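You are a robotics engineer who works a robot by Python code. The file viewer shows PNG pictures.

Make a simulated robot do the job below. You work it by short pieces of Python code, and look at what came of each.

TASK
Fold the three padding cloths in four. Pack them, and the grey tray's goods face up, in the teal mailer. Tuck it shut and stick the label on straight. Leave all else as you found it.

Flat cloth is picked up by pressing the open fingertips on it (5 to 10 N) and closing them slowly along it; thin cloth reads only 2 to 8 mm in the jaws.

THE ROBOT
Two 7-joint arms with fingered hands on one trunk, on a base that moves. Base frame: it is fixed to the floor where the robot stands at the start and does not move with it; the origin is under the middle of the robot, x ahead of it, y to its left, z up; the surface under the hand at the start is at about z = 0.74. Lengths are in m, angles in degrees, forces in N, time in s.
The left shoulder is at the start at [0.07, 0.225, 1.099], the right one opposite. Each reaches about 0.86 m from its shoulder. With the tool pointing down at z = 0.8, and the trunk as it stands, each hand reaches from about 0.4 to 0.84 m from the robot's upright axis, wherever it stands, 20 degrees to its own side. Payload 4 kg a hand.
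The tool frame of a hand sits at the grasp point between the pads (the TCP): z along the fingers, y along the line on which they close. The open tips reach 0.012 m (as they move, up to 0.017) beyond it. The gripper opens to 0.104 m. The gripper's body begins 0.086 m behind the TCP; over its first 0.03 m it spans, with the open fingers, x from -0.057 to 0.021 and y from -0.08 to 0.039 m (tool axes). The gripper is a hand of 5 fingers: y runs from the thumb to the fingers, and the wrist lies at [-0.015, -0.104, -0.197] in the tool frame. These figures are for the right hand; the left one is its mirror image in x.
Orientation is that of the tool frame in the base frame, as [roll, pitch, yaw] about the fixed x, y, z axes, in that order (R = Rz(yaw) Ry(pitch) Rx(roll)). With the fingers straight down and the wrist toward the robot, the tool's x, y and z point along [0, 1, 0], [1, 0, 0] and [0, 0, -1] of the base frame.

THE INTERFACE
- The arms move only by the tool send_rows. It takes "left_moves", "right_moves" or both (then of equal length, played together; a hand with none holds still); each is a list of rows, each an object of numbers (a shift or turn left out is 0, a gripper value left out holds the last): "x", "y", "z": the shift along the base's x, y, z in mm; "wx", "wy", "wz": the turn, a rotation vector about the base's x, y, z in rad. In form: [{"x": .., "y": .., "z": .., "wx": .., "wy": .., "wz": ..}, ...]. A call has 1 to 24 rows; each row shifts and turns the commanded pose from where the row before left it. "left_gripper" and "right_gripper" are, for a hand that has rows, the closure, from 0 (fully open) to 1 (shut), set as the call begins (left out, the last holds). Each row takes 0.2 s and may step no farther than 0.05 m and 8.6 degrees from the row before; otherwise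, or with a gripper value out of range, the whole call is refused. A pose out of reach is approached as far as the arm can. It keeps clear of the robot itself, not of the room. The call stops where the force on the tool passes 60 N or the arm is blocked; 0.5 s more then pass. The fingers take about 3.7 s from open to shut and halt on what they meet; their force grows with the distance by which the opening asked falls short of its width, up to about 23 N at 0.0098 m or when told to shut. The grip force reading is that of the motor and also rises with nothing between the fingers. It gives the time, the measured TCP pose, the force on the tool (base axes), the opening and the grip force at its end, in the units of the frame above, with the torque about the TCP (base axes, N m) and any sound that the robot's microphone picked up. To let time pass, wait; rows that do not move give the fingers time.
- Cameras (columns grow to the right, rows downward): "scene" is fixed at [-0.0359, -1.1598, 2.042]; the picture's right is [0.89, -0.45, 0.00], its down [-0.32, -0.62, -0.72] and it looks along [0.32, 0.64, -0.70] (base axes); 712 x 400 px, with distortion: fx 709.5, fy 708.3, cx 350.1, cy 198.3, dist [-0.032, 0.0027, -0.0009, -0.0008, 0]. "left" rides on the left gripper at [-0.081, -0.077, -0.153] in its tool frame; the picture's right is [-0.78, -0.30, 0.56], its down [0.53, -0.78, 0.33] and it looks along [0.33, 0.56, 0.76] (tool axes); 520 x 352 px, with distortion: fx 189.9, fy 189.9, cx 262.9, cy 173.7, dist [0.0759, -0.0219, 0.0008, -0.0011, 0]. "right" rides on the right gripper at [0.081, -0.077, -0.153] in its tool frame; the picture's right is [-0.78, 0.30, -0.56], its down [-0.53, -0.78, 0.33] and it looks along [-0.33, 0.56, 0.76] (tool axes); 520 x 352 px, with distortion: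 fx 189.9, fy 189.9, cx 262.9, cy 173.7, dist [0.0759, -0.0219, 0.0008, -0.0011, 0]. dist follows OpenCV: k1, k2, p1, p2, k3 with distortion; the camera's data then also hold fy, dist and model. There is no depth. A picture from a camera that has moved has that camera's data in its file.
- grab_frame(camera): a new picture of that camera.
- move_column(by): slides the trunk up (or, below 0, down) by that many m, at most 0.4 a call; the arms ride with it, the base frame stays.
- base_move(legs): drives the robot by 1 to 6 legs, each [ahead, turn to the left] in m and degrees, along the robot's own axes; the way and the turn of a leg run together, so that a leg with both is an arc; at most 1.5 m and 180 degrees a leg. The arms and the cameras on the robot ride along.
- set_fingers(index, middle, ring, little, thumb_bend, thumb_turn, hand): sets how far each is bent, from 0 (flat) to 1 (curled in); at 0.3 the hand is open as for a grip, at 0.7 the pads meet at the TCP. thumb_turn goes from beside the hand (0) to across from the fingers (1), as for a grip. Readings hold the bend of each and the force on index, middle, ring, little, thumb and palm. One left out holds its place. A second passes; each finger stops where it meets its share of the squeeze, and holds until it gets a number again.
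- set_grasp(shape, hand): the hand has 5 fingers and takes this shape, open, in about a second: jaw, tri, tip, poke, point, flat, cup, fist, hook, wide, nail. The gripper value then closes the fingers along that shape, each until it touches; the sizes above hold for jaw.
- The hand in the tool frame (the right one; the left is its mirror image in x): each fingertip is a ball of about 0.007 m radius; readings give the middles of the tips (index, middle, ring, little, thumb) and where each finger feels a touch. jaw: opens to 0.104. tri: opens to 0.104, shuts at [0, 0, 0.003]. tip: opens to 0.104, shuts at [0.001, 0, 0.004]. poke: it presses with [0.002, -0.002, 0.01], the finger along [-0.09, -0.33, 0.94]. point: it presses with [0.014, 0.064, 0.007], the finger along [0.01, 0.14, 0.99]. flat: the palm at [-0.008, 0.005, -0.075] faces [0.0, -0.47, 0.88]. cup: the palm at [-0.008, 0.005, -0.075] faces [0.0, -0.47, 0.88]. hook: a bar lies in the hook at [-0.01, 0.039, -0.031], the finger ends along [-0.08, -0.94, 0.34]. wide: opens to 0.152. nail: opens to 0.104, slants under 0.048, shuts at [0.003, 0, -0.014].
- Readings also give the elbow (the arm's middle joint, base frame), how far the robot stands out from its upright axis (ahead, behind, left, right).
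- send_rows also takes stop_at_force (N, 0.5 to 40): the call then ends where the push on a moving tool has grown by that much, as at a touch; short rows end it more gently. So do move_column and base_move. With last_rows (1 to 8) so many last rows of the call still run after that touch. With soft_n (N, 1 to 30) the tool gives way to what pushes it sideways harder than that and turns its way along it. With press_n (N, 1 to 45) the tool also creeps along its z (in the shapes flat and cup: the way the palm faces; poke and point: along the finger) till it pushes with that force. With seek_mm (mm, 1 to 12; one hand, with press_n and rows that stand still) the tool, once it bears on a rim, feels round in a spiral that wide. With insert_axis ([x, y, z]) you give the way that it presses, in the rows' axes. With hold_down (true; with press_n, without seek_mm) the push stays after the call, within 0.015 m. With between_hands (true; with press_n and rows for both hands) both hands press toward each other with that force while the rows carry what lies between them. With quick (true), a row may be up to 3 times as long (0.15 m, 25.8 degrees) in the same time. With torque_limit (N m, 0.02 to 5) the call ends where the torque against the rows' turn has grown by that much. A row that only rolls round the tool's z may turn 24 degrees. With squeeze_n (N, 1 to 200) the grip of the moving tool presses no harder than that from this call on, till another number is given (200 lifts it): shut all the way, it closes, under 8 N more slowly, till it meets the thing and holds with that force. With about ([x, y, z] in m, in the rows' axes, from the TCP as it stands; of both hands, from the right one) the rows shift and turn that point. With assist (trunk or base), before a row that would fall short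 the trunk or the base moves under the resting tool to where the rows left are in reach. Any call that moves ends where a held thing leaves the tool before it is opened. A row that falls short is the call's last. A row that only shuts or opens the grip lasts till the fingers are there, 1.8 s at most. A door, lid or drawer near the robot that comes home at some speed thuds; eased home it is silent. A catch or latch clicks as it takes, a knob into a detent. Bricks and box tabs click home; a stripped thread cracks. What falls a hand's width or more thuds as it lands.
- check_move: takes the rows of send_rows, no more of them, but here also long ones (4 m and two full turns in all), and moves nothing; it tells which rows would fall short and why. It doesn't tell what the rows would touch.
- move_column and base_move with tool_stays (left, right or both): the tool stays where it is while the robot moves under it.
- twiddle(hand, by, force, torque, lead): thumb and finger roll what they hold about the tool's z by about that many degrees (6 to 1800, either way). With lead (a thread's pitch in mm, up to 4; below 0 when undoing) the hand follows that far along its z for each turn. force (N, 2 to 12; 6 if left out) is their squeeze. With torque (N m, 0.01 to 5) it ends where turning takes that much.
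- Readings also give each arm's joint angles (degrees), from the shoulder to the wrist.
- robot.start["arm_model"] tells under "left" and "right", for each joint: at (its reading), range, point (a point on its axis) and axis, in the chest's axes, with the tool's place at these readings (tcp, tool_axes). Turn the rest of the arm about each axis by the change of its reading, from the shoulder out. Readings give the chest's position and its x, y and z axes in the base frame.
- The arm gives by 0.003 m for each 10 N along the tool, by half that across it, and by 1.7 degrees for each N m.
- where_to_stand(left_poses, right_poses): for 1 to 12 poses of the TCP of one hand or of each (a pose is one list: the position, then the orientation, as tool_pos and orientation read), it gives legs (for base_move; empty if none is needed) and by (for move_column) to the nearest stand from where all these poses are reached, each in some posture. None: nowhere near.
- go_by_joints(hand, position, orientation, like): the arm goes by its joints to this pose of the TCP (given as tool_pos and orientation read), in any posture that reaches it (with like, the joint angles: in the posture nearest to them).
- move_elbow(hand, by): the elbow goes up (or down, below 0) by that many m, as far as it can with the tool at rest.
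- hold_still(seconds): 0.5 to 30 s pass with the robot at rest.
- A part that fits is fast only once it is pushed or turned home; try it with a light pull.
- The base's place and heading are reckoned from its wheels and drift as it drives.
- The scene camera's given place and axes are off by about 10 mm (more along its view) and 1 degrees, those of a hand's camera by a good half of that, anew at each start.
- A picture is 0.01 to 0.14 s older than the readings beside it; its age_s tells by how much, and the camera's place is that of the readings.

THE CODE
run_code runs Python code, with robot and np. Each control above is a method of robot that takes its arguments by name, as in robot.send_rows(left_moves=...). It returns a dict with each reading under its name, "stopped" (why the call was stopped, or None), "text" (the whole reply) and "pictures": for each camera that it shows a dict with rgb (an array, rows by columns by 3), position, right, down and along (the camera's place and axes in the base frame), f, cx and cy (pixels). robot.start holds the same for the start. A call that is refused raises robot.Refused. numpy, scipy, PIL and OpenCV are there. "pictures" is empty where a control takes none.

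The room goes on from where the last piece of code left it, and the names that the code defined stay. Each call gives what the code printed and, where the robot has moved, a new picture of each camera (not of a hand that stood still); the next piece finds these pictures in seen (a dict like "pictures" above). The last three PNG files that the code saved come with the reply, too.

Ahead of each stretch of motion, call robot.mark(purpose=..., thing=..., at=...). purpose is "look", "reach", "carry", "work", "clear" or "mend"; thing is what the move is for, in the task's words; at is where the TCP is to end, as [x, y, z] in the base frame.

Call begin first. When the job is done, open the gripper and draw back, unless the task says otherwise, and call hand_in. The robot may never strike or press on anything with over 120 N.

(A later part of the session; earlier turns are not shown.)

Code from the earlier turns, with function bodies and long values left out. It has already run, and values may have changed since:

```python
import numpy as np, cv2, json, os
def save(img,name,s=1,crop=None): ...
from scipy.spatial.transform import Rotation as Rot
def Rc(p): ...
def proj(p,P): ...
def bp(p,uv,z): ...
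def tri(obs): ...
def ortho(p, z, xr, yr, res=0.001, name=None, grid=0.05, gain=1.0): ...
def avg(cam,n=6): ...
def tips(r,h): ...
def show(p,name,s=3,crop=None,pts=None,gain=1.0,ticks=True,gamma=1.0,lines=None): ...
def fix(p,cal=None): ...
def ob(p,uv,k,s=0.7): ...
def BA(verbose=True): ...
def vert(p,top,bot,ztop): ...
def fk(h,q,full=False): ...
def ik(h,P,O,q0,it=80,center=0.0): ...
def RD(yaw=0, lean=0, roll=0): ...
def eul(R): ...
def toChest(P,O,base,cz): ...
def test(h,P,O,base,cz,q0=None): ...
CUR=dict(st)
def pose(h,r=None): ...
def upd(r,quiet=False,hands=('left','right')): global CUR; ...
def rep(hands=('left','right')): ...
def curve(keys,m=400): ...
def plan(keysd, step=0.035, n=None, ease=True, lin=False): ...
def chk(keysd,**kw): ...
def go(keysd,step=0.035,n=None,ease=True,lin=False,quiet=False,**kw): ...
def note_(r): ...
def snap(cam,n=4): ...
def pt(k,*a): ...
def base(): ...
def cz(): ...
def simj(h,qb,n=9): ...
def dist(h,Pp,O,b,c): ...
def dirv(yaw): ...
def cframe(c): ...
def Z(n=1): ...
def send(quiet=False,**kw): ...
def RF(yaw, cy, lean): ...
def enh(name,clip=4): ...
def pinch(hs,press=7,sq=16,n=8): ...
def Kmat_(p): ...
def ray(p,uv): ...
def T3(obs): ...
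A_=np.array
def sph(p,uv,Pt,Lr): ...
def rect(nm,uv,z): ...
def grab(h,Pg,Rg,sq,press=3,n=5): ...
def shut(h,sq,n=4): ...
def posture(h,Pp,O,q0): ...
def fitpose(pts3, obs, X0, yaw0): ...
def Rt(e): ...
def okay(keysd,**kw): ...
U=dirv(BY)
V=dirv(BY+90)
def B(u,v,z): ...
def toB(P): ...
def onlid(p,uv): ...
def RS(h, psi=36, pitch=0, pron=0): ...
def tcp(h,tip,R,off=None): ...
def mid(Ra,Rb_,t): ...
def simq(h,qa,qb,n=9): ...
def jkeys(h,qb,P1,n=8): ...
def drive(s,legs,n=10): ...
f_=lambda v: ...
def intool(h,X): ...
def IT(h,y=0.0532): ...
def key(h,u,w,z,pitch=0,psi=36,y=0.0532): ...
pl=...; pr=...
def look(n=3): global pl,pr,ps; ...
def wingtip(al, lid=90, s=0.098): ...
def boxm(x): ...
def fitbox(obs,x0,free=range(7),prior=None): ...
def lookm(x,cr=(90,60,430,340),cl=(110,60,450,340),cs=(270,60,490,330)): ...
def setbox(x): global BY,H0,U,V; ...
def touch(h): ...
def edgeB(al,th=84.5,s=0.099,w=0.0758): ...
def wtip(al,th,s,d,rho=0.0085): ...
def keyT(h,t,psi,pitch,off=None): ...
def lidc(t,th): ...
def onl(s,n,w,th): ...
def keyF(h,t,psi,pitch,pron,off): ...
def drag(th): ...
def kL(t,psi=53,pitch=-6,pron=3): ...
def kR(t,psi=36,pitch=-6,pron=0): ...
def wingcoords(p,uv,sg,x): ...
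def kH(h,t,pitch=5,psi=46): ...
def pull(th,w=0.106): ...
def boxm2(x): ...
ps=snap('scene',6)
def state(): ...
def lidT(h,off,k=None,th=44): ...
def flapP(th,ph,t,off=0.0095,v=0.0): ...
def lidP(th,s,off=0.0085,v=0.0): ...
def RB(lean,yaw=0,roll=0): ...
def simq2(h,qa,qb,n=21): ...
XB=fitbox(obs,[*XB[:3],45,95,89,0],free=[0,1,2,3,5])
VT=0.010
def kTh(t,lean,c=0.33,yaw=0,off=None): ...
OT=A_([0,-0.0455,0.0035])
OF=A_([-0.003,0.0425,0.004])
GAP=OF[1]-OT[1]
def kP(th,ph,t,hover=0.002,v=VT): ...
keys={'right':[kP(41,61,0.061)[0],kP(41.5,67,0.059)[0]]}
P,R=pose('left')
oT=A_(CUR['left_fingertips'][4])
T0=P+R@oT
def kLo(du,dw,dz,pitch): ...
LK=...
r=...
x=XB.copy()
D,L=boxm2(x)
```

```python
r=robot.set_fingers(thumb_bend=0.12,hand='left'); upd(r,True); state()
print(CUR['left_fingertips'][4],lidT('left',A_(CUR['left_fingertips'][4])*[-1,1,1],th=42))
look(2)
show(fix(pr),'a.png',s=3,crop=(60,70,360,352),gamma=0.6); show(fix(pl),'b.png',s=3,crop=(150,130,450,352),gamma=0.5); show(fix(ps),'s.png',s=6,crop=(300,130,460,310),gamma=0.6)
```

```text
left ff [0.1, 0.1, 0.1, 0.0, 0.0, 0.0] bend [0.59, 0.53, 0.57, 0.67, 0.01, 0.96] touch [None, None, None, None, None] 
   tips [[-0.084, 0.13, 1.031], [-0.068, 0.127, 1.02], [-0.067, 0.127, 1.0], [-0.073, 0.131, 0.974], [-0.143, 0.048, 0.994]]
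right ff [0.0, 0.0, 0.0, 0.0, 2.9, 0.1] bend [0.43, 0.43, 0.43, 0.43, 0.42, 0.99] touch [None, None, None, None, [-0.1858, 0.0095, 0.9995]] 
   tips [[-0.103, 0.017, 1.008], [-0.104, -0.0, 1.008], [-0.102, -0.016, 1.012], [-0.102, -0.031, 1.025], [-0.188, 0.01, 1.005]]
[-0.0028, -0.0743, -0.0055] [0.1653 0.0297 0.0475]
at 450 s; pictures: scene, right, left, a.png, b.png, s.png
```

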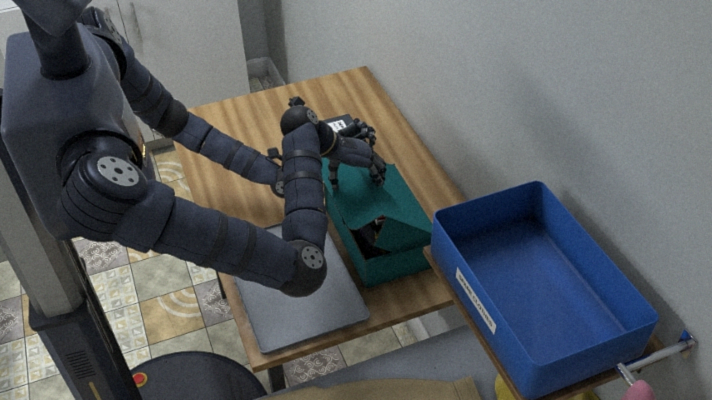

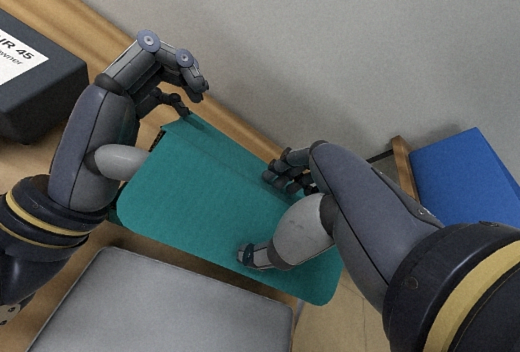

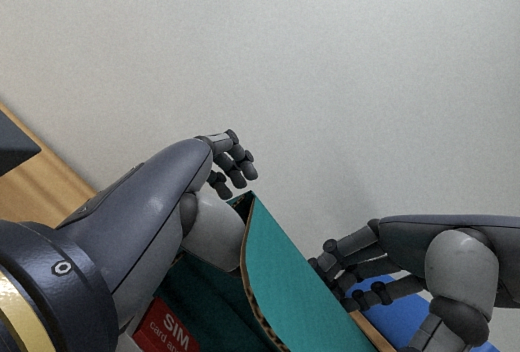

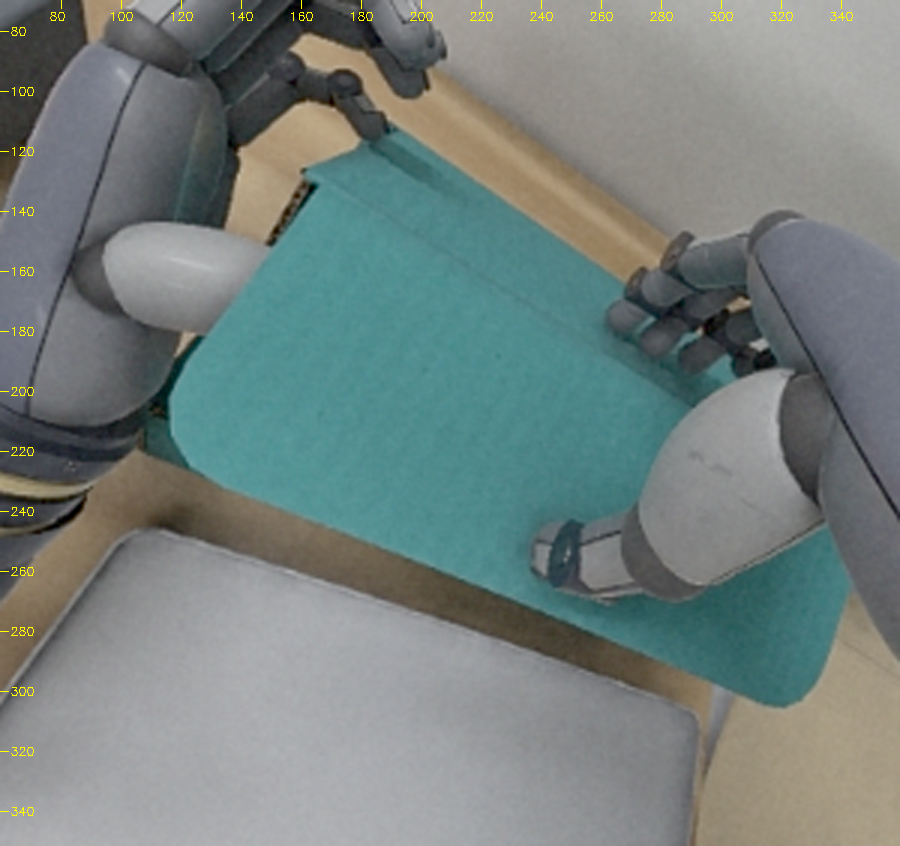

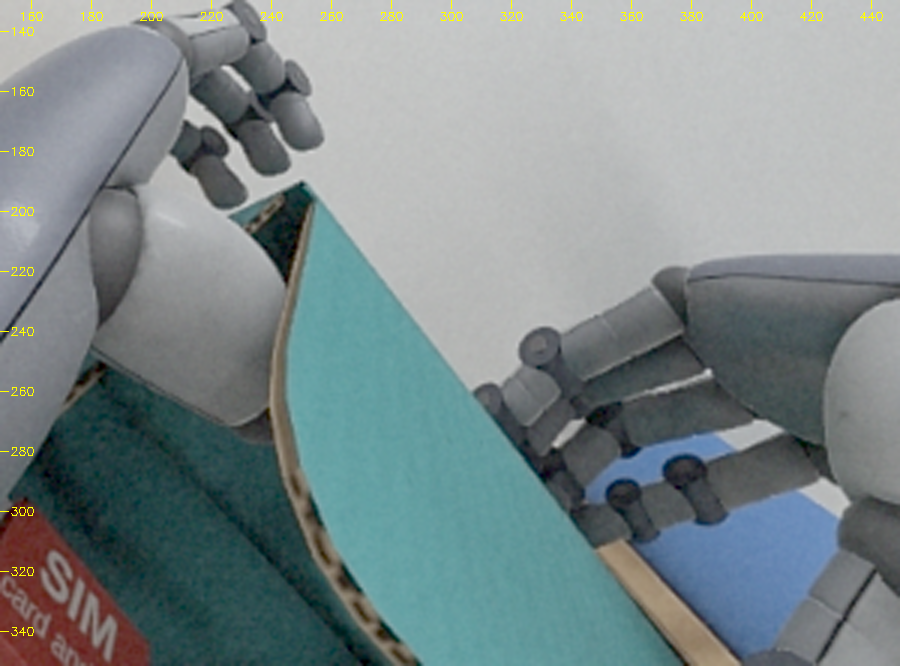

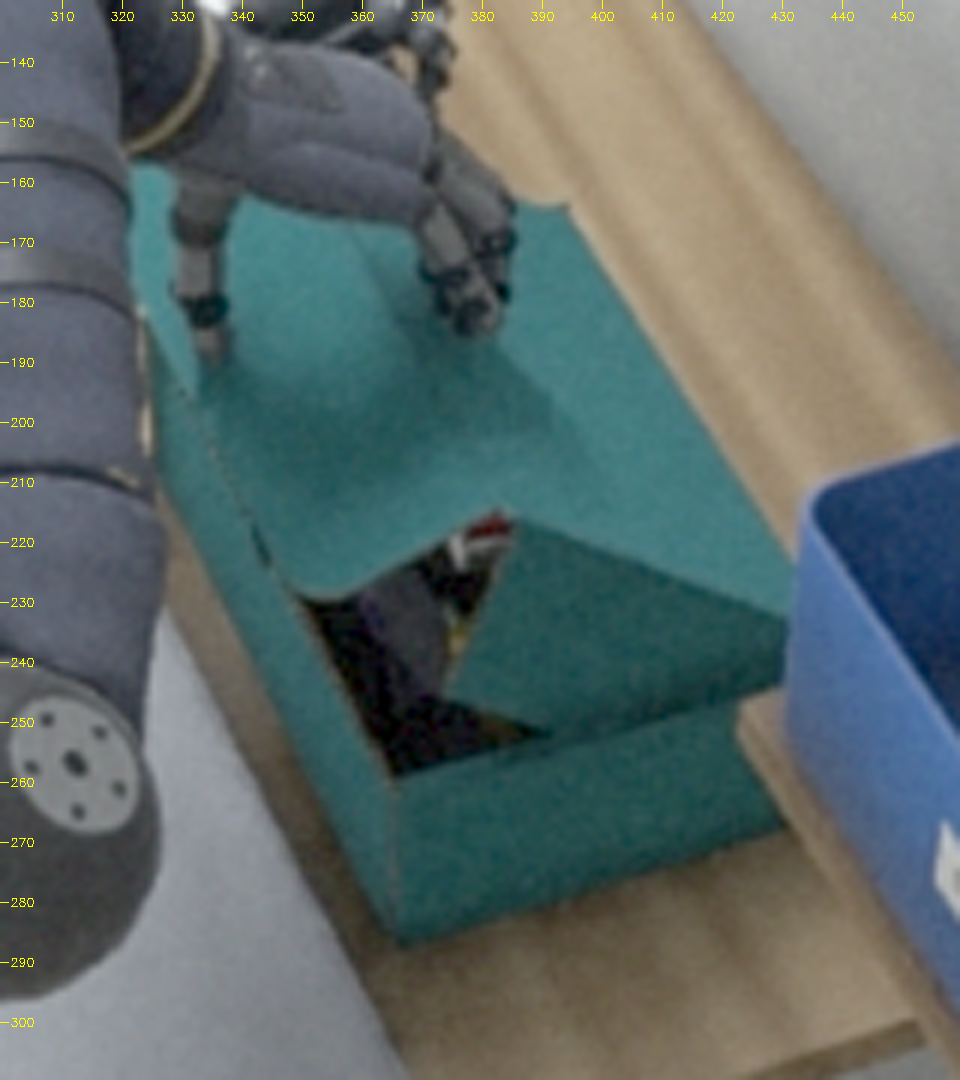

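```python
obs=[(pr,'Lc',(160.5,126.5)),(pl,'Lc',(251,190)),(ps,'Rt',(373,245.5)),(ps,'FRb',(366,287.5)),(ps,'FR',(365,262)),(ps,'Rc',(384,215.3)),(ps,'BL',(394,163.5)),(pr,'FLb',(105.5,220))]
XB=fitbox(obs,[*XB[:3],41.5,89,88,65],free=[0,1,2,3]); setbox(XB); state()
t=toB(tips(CUR,'right'))[4]; s_,n_=lidc(t,XB[3]); rr=np.hypot(s_-0.174,n_); print('ph',np.degrees(np.arctan2(n_,s_-0.174)+0.009/rr),'t',rr)
P,R=pose('left'); oT=A_(CUR['left_fingertips'][4]); T0=P+R@oT
LK=[kLo(-0.006,0.035,-0.003,-26),kLo(-0.013,0.075,-0.004,-18),kLo(-0.02,0.105,0.002,-10),kLo(-0.03,0.125,0.025,-3)]
if okay({'left':LK},step=0.025):
    r=go({'left':LK},step=0.025); state()
look(1)
```

```text
fit [ 0.5936 -0.1827] [-5.9 40.8 89.  88.  65. ] res [ 0.3 -1.4 -0.9  1.8  0.9 -0.1 -1.1  0.  -0.2  0.5  0.4 -0.5 -0.2 -0.1
 -0.7  0.9]
left ff [0.1, 0.1, 0.1, 0.0, 0.0, 0.0] bend [0.59, 0.53, 0.57, 0.67, 0.01, 0.96] touch [None, None, None, None, None] 
   tips [[-0.081, 0.124, 1.031], [-0.066, 0.121, 1.02], [-0.064, 0.121, 1.0], [-0.07, 0.124, 0.974], [-0.143, 0.044, 0.994]]
right ff [0.0, 0.0, 0.0, 0.0, 2.9, 0.1] bend [0.43, 0.43, 0.43, 0.43, 0.42, 0.99] touch [None, None, None, None, [-0.1878, 0.008, 0.9995]] 
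   tips [[-0.105, 0.012, 1.008], [-0.106, -0.005, 1.008], [-0.105, -0.021, 1.012], [-0.106, -0.036, 1.025], [-0.19, 0.008, 1.005]]
ph 62.2199519752217 t 0.06012363007209868
8 rows: every row is in reach

t 452.2 stopped None base [-0.0814, -0.1032, -7.9] cz 1.3304 {}
  left [0.502, 0.0424, 1.0181] [27.4, 86.3, -27.1] F [0.1, 0.5, 1.0] w 0.0928 gf 0.1 ff [0.0, 0.0, 0.0, 0.0, 0.0, 0.0] q [1.9, 45.8, -37.3, 99.6, 90.7, 31.9, 40.9] el [0.08, 0.329, 1.092]
  >> right_touch: [-, -, -, -, [0.0011, -0.0438, 0.0101]] | left joints allow a turn about the tool's z of: [270.0, -50.0]
left ff [0.0, 0.0, 0.0, 0.0, 0.0, 0.0] bend [0.59, 0.53, 0.57, 0.67, 0.01, 0.96] touch [None, None, None, None, None] 
   tips [[-0.101, 0.249, 1.026], [-0.092, 0.246, 1.009], [-0.099, 0.246, 0.991], [-0.115, 0.25, 0.97], [-0.174, 0.17, 1.018]]
right ff [0.0, 0.0, 0.0, 0.0, 3.4, 0.1] bend [0.43, 0.43, 0.43, 0.43, 0.43, 0.99] touch [None, None, None, None, [-0.1907, 0.0094, 0.9981]] 
   tips [[-0.105, 0.012, 1.008], [-0.106, -0.006, 1.008], [-0.105, -0.021, 1.012], [-0.105, -0.036, 1.025], [-0.191, 0.008, 1.005]]
at 452 s; pictures: scene, left, a.png, b.png, s.png
```

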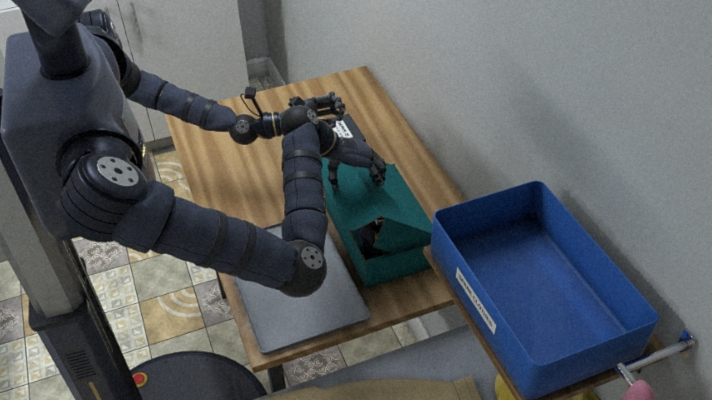

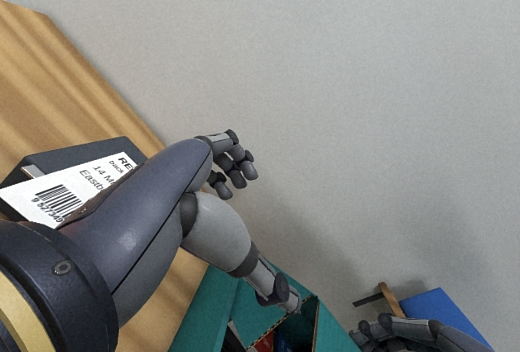

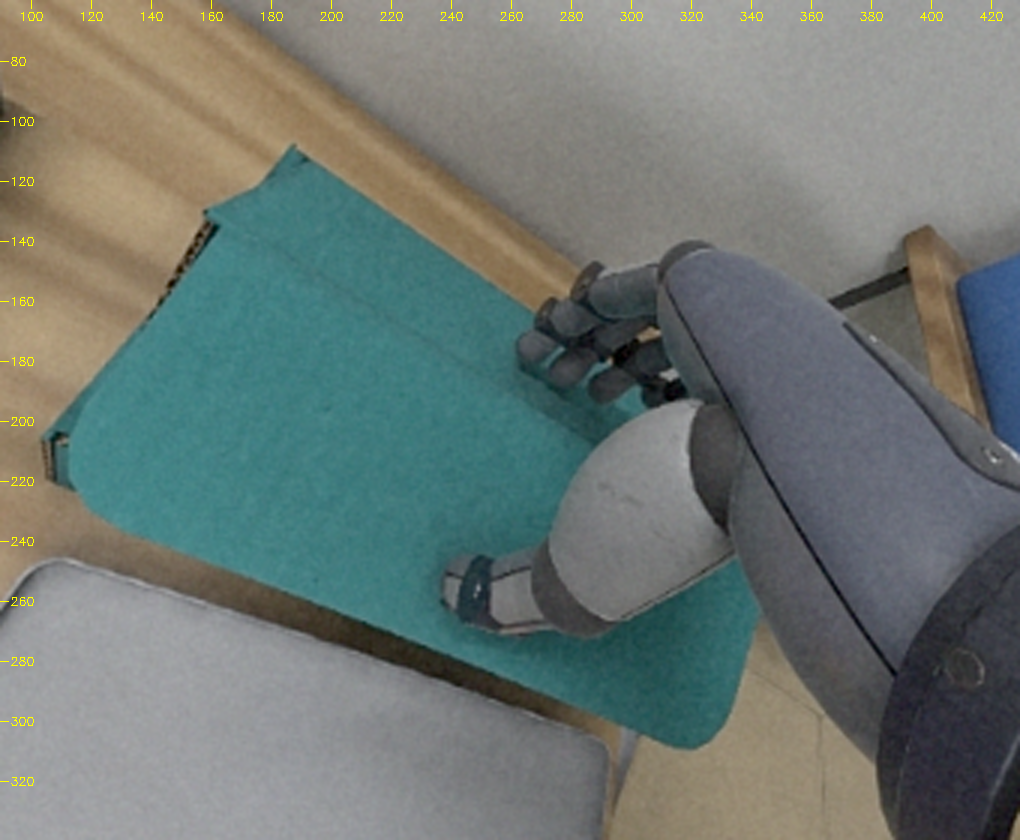

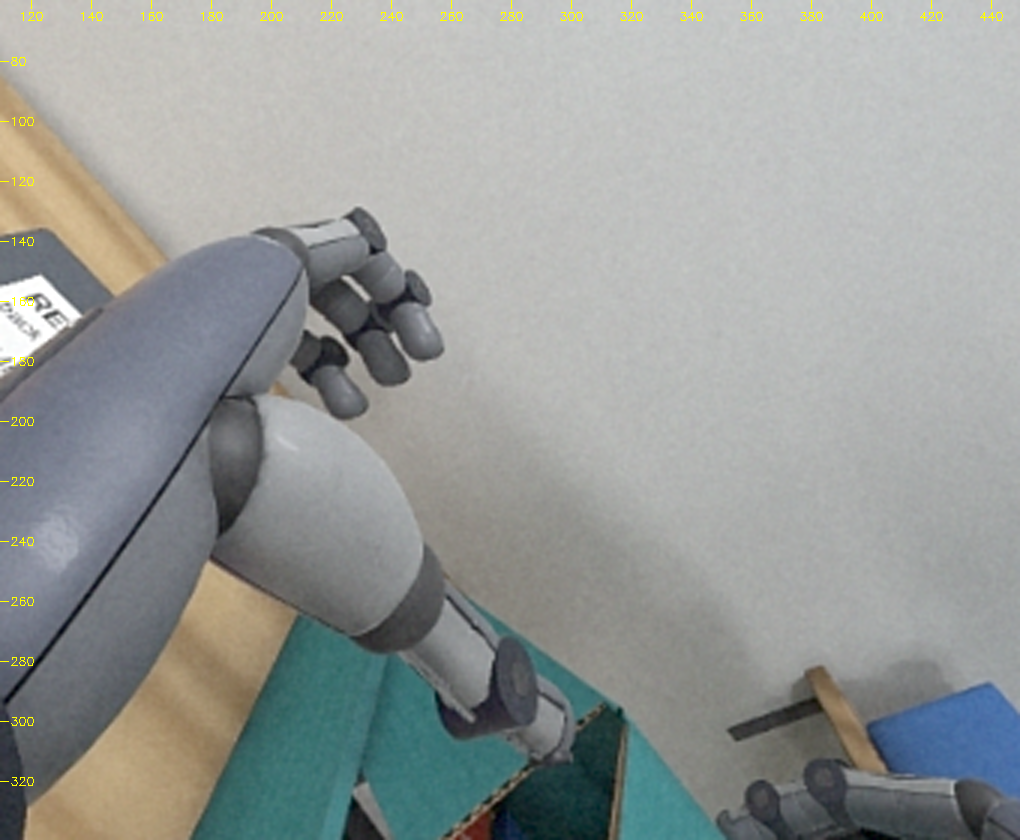

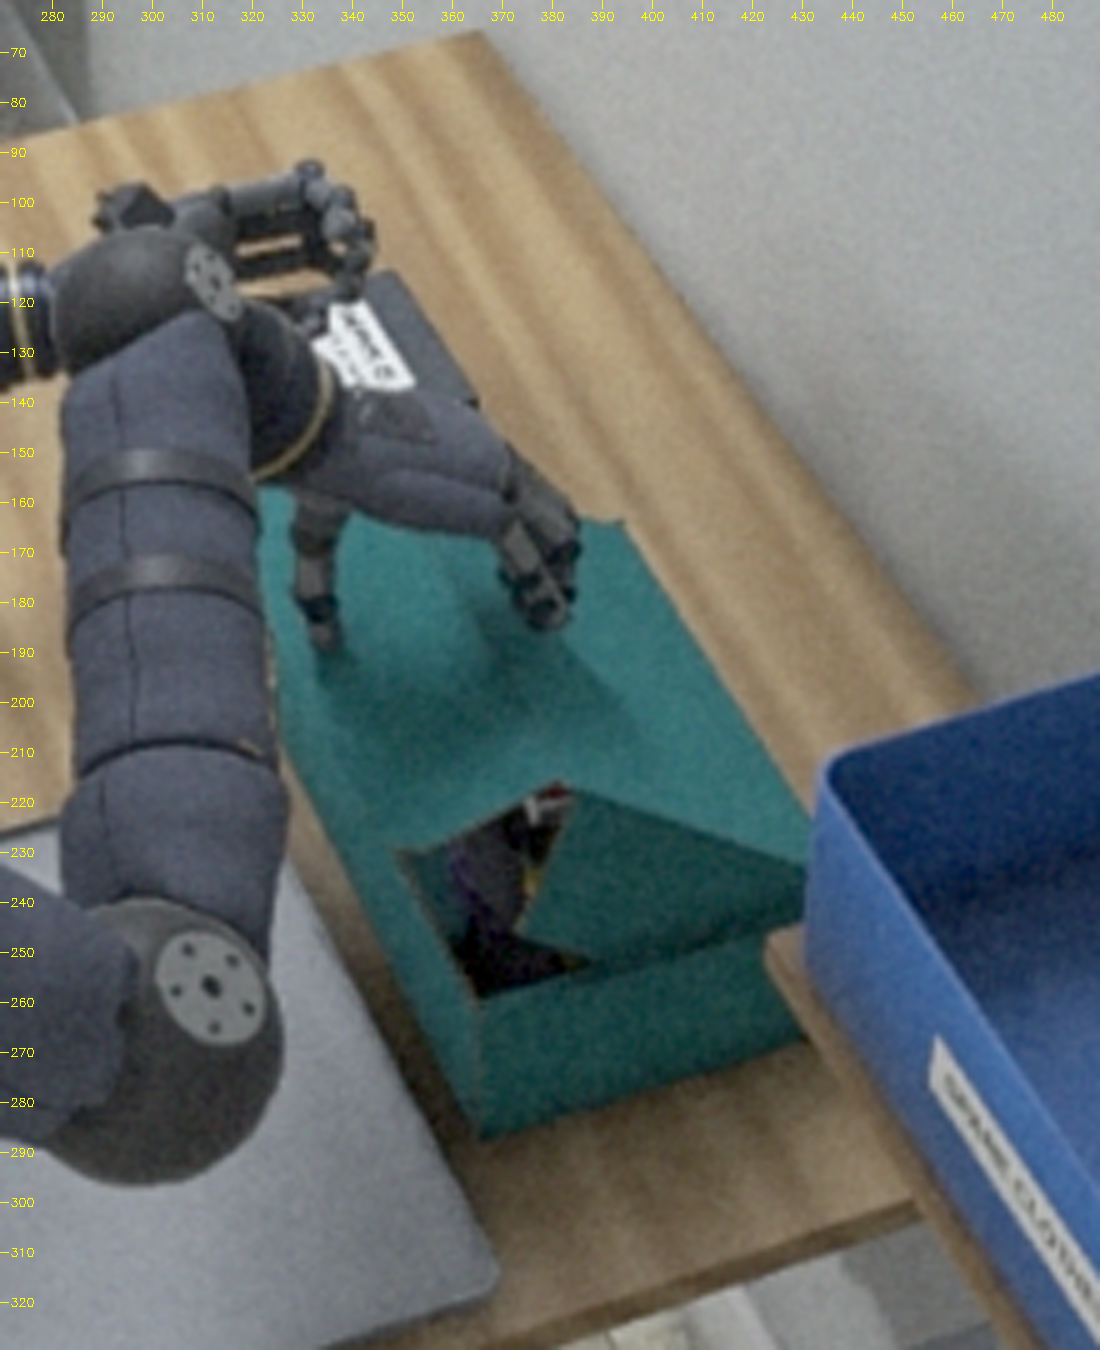

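```python
VT=0.005
keys={'right':[kP(*a,v=VT)[0] for a in((40,71,0.058),(39,85,0.057),(36,99,0.057),(32,111,0.057))]}
if okay(keys,step=0.013):
    robot.mark(purpose='work',thing='teal mailer tuck flap',at=[float(v) for v in keys['right'][-1][0]])
    r=go(keys,step=0.013); state()
look(1)
x=XB.copy(); x[3]=32; x[6]=111; D,L=boxm2(x); show(fix(pr),'a.png',s=3,crop=(60,50,360,352),gamma=0.6,lines=L); show(fix(pl),'b.png',s=4,crop=(150,220,420,352),gamma=0.6,lines=L); show(fix(ps),'s.png',s=6,crop=(300,130,460,310),gamma=0.6,lines=L)
```

```text
8 rows: every row is in reach

t 454.3 stopped None base [-0.0814, -0.1032, -7.9] cz 1.3304 {}
  right [0.4701, -0.1652, 0.9599] [162.6, 0.1, 84.1] F [-1.2, 0.5, 0.2] w 0.0707 gf 0.1 ff [0.0, 0.0, 0.1, 0.0, 2.1, 0.0] q [46.8, 16.4, -78.4, 98.5, -3.8, -79.1, 78.0] el [0.182, -0.446, 1.113]
  >> right_touch: [-, -, -, -, [0.0001, -0.0425, 0.0101]] | right joints allow a turn about the tool's z of: [70.0, -80.0]
left ff [0.0, 0.0, 0.1, 0.0, 0.0, 0.1] bend [0.59, 0.53, 0.57, 0.67, 0.01, 0.96] touch [None, None, None, None, None] 
   tips [[-0.101, 0.249, 1.026], [-0.092, 0.246, 1.009], [-0.098, 0.246, 0.991], [-0.115, 0.25, 0.97], [-0.173, 0.17, 1.018]]
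right ff [0.0, 0.0, 0.1, 0.0, 2.1, 0.0] bend [0.43, 0.43, 0.43, 0.43, 0.43, 0.99] touch [None, None, None, None, [-0.1621, 0.0049, 0.9376]] 
   tips [[-0.083, 0.011, 0.969], [-0.084, -0.006, 0.969], [-0.083, -0.022, 0.973], [-0.087, -0.037, 0.986], [-0.164, 0.005, 0.944]]
at 454 s; pictures: scene, right, a.png, b.png, s.png
```

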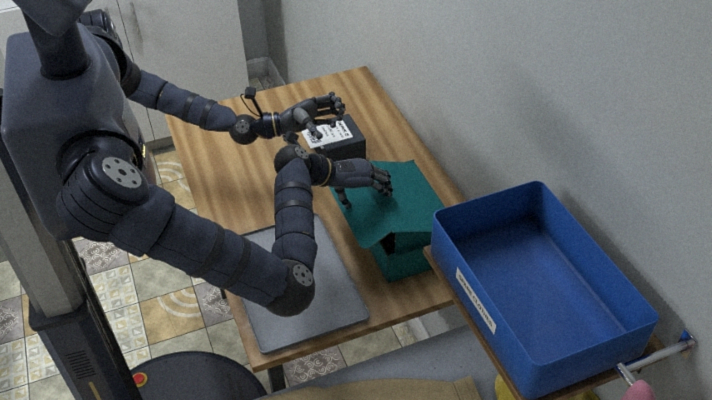

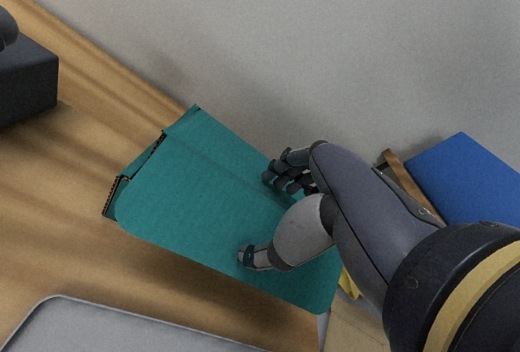

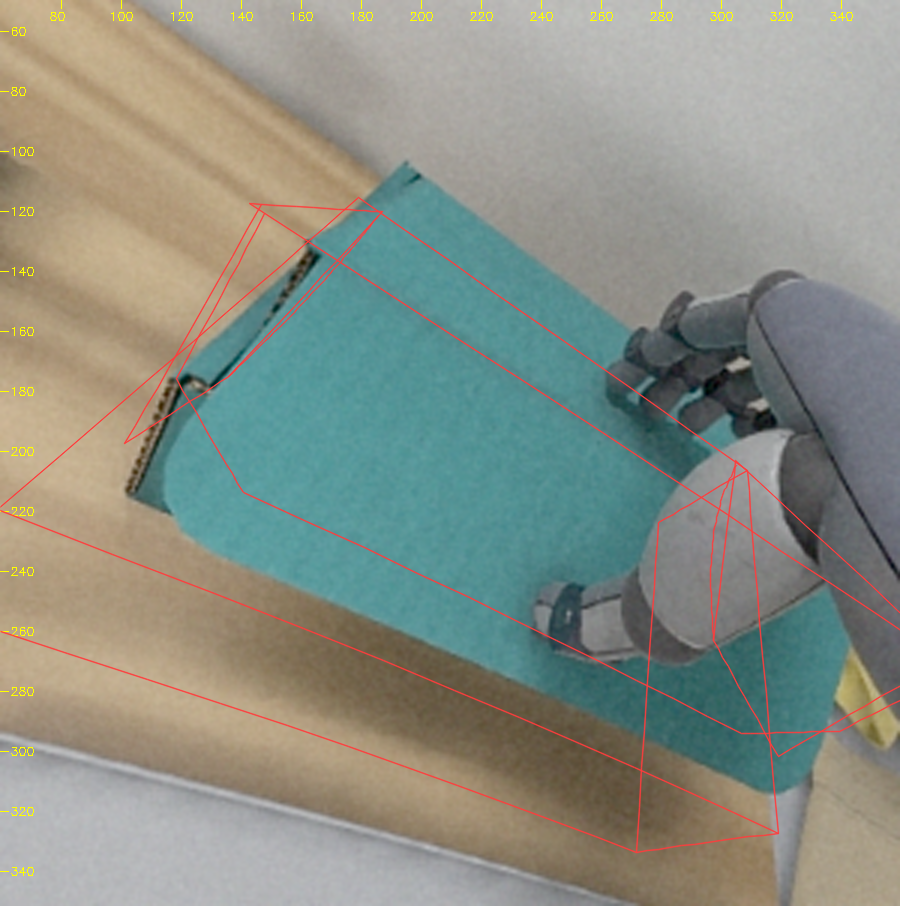

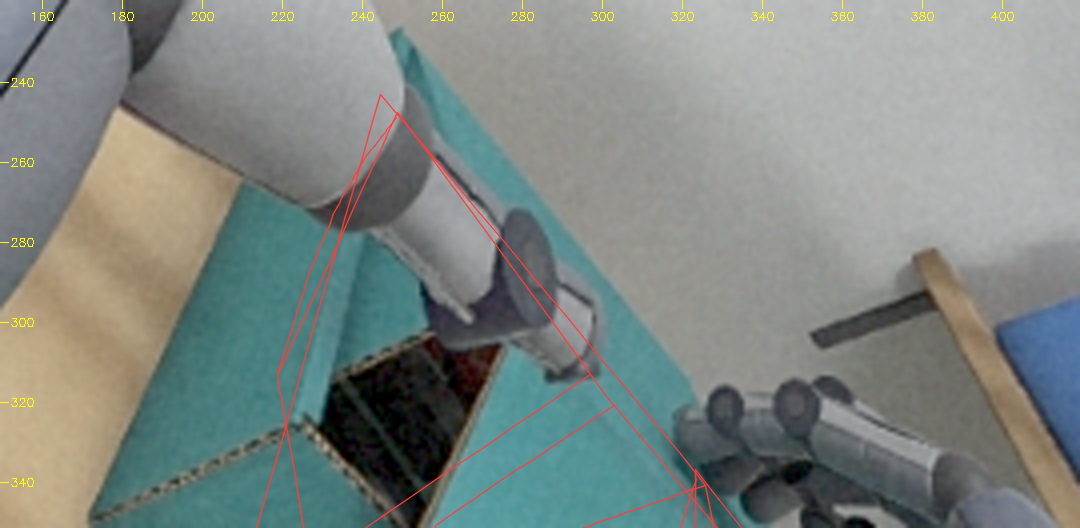

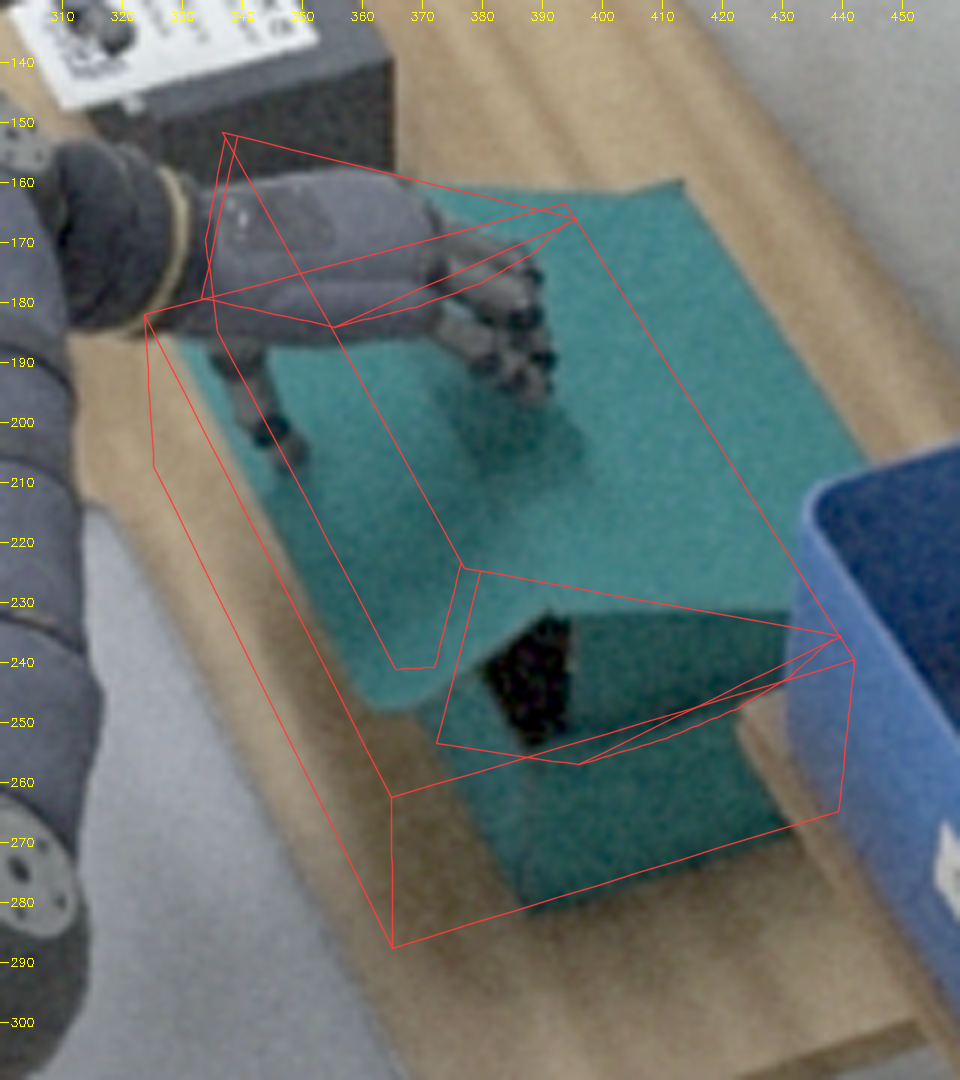

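```python
look(3)
obs=[(pr,'Lc',(161,129.5)),(pr,'BL',(195.5,103)),(pr,'FL',(116.5,175)),(pr,'FLb',(101.5,214)),(pl,'FL',(224,324)),(pl,'FLb',(172,349)),(pl,'BL',(249.5,227)),(ps,'FRb',(388,282)),(ps,'Rc',(392,231)),(ps,'BL',(413.5,159.5))]
XB=fitbox(obs,[0.648,-0.188,-6,20,89,88,50],free=[0,1,2,3]); setbox(XB); state()
def flapstate():
    t=toB(tips(CUR,'right'))[4]; s_,n_=lidc(t,XB[3]); rr=np.hypot(s_-0.174,n_); ph=np.degrees(np.arctan2(n_,s_-0.174)+0.009/rr); print('ph',ph,'t',rr); return ph
XB[6]=flapstate()
D,L=boxm2(XB); show(fix(pr),'a.png',s=3,crop=(60,50,360,352),gamma=0.6,lines=L); show(fix(pl),'b.png',s=4,crop=(150,220,420,352),gamma=0.6,lines=L); show(fix(ps),'s.png',s=6,crop=(300,130,460,310),gamma=0.6,lines=L)
print('dispenser',toB([[0.49,0.083,0.885],[0.61,0.083,0.885],[0.4605,0.11,0.893]]))
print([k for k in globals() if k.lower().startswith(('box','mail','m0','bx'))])
```

```text
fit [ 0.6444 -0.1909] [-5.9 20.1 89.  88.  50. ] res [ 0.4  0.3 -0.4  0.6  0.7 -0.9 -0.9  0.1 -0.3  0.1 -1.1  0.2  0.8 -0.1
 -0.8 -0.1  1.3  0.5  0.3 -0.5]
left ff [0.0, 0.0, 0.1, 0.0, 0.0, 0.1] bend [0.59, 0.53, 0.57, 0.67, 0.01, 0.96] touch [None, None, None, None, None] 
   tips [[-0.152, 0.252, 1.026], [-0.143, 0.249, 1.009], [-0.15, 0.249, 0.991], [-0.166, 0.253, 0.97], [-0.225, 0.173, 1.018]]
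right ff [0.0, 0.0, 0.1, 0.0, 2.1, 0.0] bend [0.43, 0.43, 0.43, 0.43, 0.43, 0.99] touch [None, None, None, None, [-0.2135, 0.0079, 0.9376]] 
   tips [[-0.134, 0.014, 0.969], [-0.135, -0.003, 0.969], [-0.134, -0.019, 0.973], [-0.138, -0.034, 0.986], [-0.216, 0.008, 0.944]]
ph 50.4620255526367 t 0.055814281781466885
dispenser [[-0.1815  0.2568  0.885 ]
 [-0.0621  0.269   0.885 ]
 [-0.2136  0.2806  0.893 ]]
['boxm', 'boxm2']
at 454 s; pictures: a.png, b.png, s.png
```

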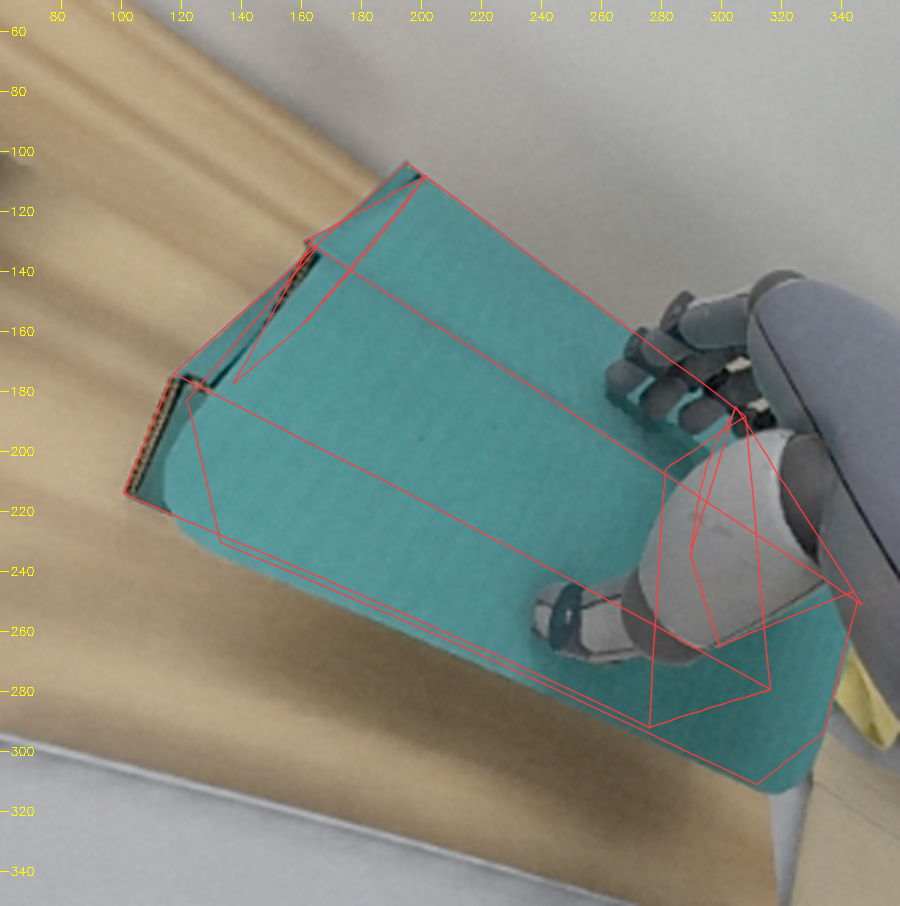

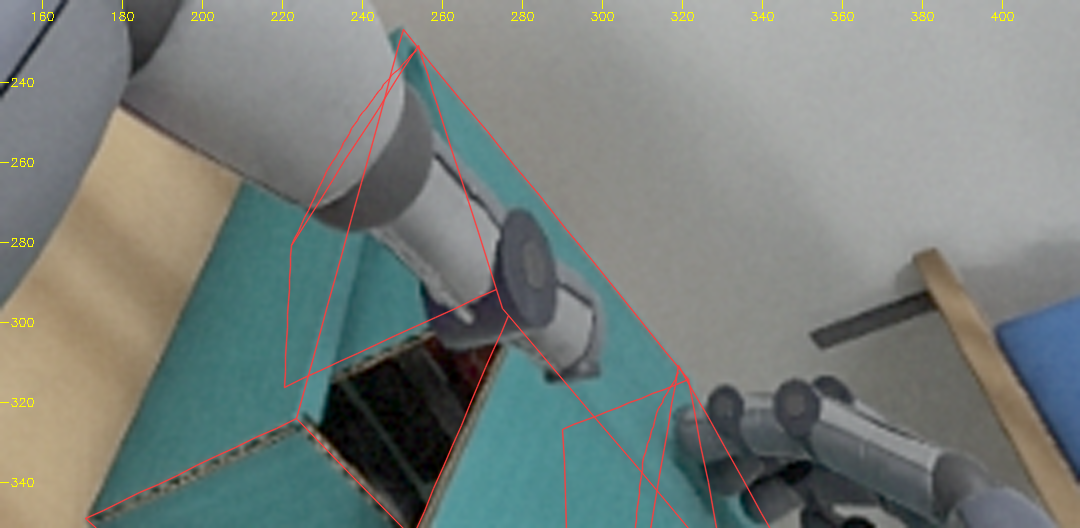

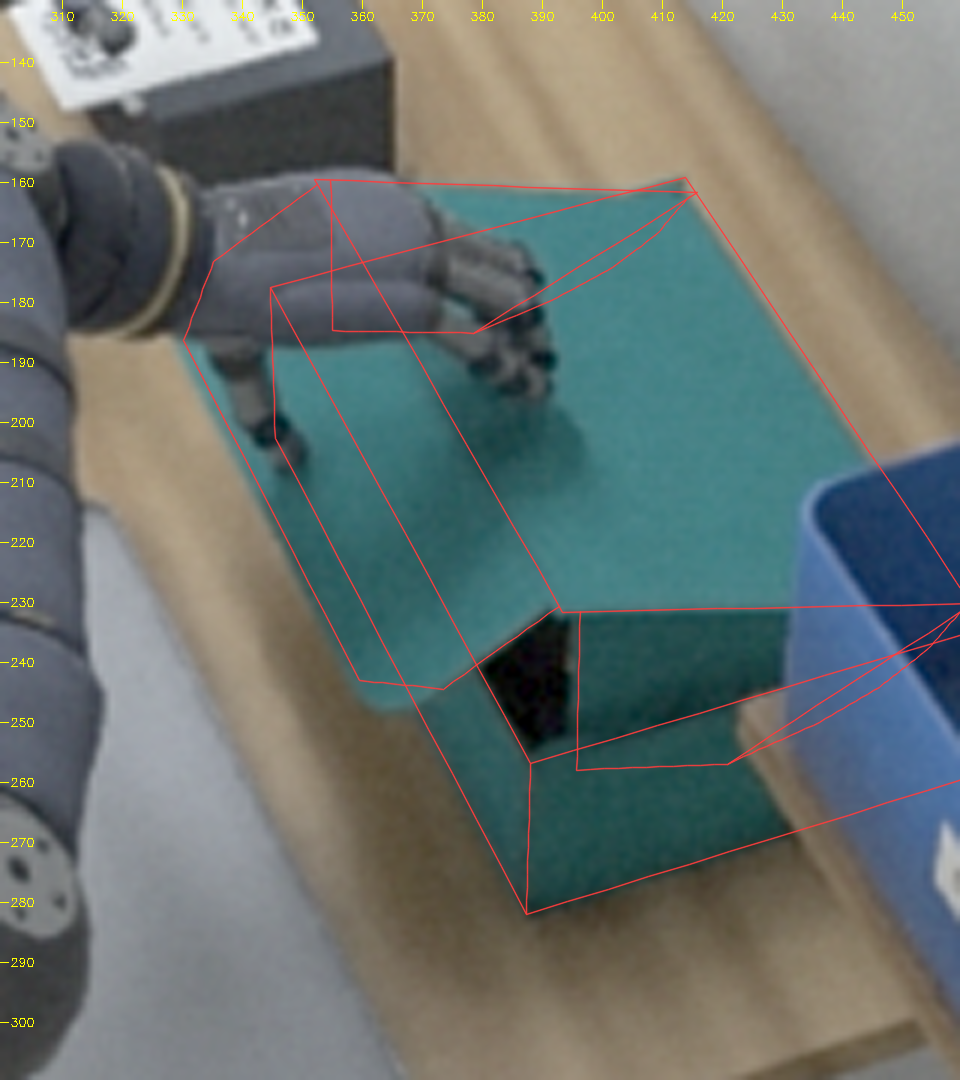

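```python
VT=0.083
OT=A_([0,-0.0445,0.0035]); GAP=OF[1]-OT[1]
LK=[kH('left',(-0.085,0.195,0.925),10,58),kH('left',(-0.005,0.166,0.877),16,65),kH('left',(0.019,0.146,0.863),18,66),kH('left',(0.018,0.112,0.862),18,66),kH('left',(0.009,0.108,0.862),18,66)]
RK=[kP(23,36,0.059,0.0,0.008)[0],kP(25,22,0.061,0.0,0.02)[0],kP(25,22,0.061,0.0,0.07)[0],kP(23,34,0.061,0.0,VT)[0],kP(21,46,0.061,0.001,VT)[0]]
for a in((23,36,0.059),(25,22,0.061),(21,46,0.061),(19,62,0.06),(22,72,0.06),(28,82,0.06),(31,95,0.06),(31,111,0.06),(24,111,0.06)): print(a,kP(*a)[1:],flapP(*a,0.009).round(4),flapP(a[0],a[1],0.079,0.0015).round(4))
okay({'left':LK,'right':RK},step=0.025)
FK=[kP(*a,0.002,VT)[0] for a in((19,62,0.06),(22,72,0.06),(28,82,0.06),(31,95,0.06),(31,111,0.06),(24,111,0.06))]
okay({'left':LK+[LK[-1]]*6,'right':RK+FK},step=0.025)
for k in LK: print(toB(k[0]+A_([[-0.0077,0.0331,-0.0166],[0.0466,0.0213,-0.0297],[-0.0493,0.0494,-0.0423],[0.008,0.005,-0.075],[0.015,-0.104,-0.197]])@k[1].T).round(3).tolist())
```

```text
(23, 36, 0.059) (np.float64(2.8), np.float64(0.149)) [-0.2197  0.      0.9685] [-0.2375  0.      0.9567]
(25, 22, 0.061) (np.float64(-8.3), np.float64(0.151)) [-0.2181  0.      0.9907] [-0.2365  0.      0.9842]
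(21, 46, 0.061) (np.float64(12.6), np.float64(0.15)) [-0.2215  0.      0.9497] [-0.2347  0.      0.9353]
(19, 62, 0.06) (np.float64(23.9), np.float64(0.146)) [-0.2145  0.      0.9273] [-0.2233  0.      0.9089]
(22, 72, 0.06) (np.float64(26.1), np.float64(0.143)) [-0.2068  0.      0.93  ] [-0.2133  0.      0.9106]
(28, 82, 0.06) (np.float64(24.1), np.float64(0.138)) [-0.1962  0.      0.9434] [-0.2013  0.      0.9237]
(31, 95, 0.06) (np.float64(23.8), np.float64(0.128)) [-0.1835  0.      0.9446] [-0.1851  0.      0.9243]
(31, 111, 0.06) (np.float64(22.3), np.float64(0.109)) [-0.1684  0.      0.9371] [-0.1643  0.      0.9171]
(24, 111, 0.06) (np.float64(29.3), np.float64(0.109)) [-0.1711  0.      0.9163] [-0.1646  0.      0.897 ]
16 rows: every row is in reach

23 rows: every row is in reach

[[-0.059, 0.19, 0.976], [-0.085, 0.195, 0.925], [-0.052, 0.221, 1.016], [-0.116, 0.225, 0.97], [-0.272, 0.27, 0.99]]
[[0.026, 0.159, 0.925], [-0.005, 0.166, 0.877], [0.041, 0.189, 0.964], [-0.027, 0.2, 0.924], [-0.173, 0.265, 0.958]]
[[0.051, 0.139, 0.91], [0.019, 0.146, 0.863], [0.068, 0.169, 0.948], [-0.001, 0.181, 0.91], [-0.145, 0.248, 0.95]]
[[0.05, 0.105, 0.909], [0.018, 0.112, 0.862], [0.067, 0.135, 0.947], [-0.002, 0.147, 0.909], [-0.146, 0.214, 0.948]]
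[[0.041, 0.101, 0.909], [0.009, 0.108, 0.862], [0.058, 0.131, 0.947], [-0.011, 0.143, 0.909], [-0.155, 0.21, 0.948]]
at 454 s; pictures: scene
```

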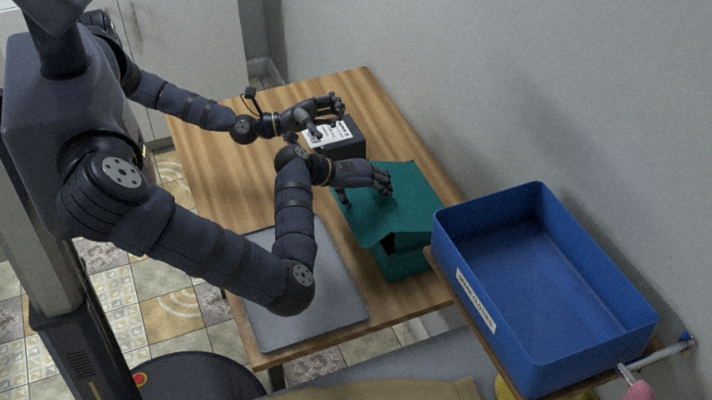

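```python
robot.mark(purpose='mend',thing='teal mailer',at=[float(v) for v in LK[-1][0]])
r=robot.set_grasp(shape='hook',hand='left'); upd(r,True)
r=go({'left':LK,'right':RK},step=0.022); state()
look(2)
x=XB.copy(); x[3]=21; x[6]=46
D,L=boxm2(x); show(fix(pr),'a.png',s=2,gamma=0.6,lines=L); show(fix(pl),'b.png',s=2,gamma=0.6,lines=L); show(fix(ps),'s.png',s=6,crop=(300,130,460,310),gamma=0.6,lines=L)
```

```text
t 459.5 stopped None base [-0.0814, -0.1032, -7.9] cz 1.3306 {}
  left [0.6679, -0.1206, 0.9083] [-114.5, 72.2, 173.7] F [0.1, 0.9, 1.3] w 0.04 gf 0.0 ff [0.0, 0.0, 0.1, 0.0, 0.0, 0.0] q [51.9, 16.1, -89.0, 33.6, 59.4, 20.6, 112.7] el [0.285, 0.142, 1.1319]
  right [0.4753, -0.0897, 0.9616] [168.1, -0.2, 84.2] F [-0.4, 1.2, 0.8] w 0.0742 gf 0.1 ff [0.1, 0.0, 0.0, 0.0, 1.6, 0.1] q [51.3, 3.9, -80.4, 87.6, 3.4, -82.1, 78.5] el [0.215, -0.378, 1.126]
  >> right_touch: [-, -, -, -, [0.0003, -0.0443, 0.0109]] | left joints allow a turn about the tool's z of: [10.0, -20.0] | right joints allow a turn about the tool's z of: [50.0, -160.0]
left ff [0.0, 0.0, 0.1, 0.0, 0.0, 0.0] bend [0.59, 0.53, 0.57, 0.67, 0.77, 0.14] touch [None, None, None, None, None] 
   tips [[0.041, 0.101, 0.908], [0.042, 0.096, 0.89], [0.029, 0.099, 0.875], [0.008, 0.11, 0.862], [0.057, 0.13, 0.947]]
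right ff [0.1, 0.0, 0.0, 0.0, 1.6, 0.1] bend [0.43, 0.43, 0.43, 0.43, 0.41, 0.99] touch [None, None, None, None, [-0.2196, 0.0838, 0.9418]] 
   tips [[-0.136, 0.09, 0.966], [-0.137, 0.072, 0.967], [-0.136, 0.057, 0.97], [-0.138, 0.042, 0.983], [-0.221, 0.085, 0.95]]
at 459 s; pictures: scene, right, left, a.png, b.png, s.png
```

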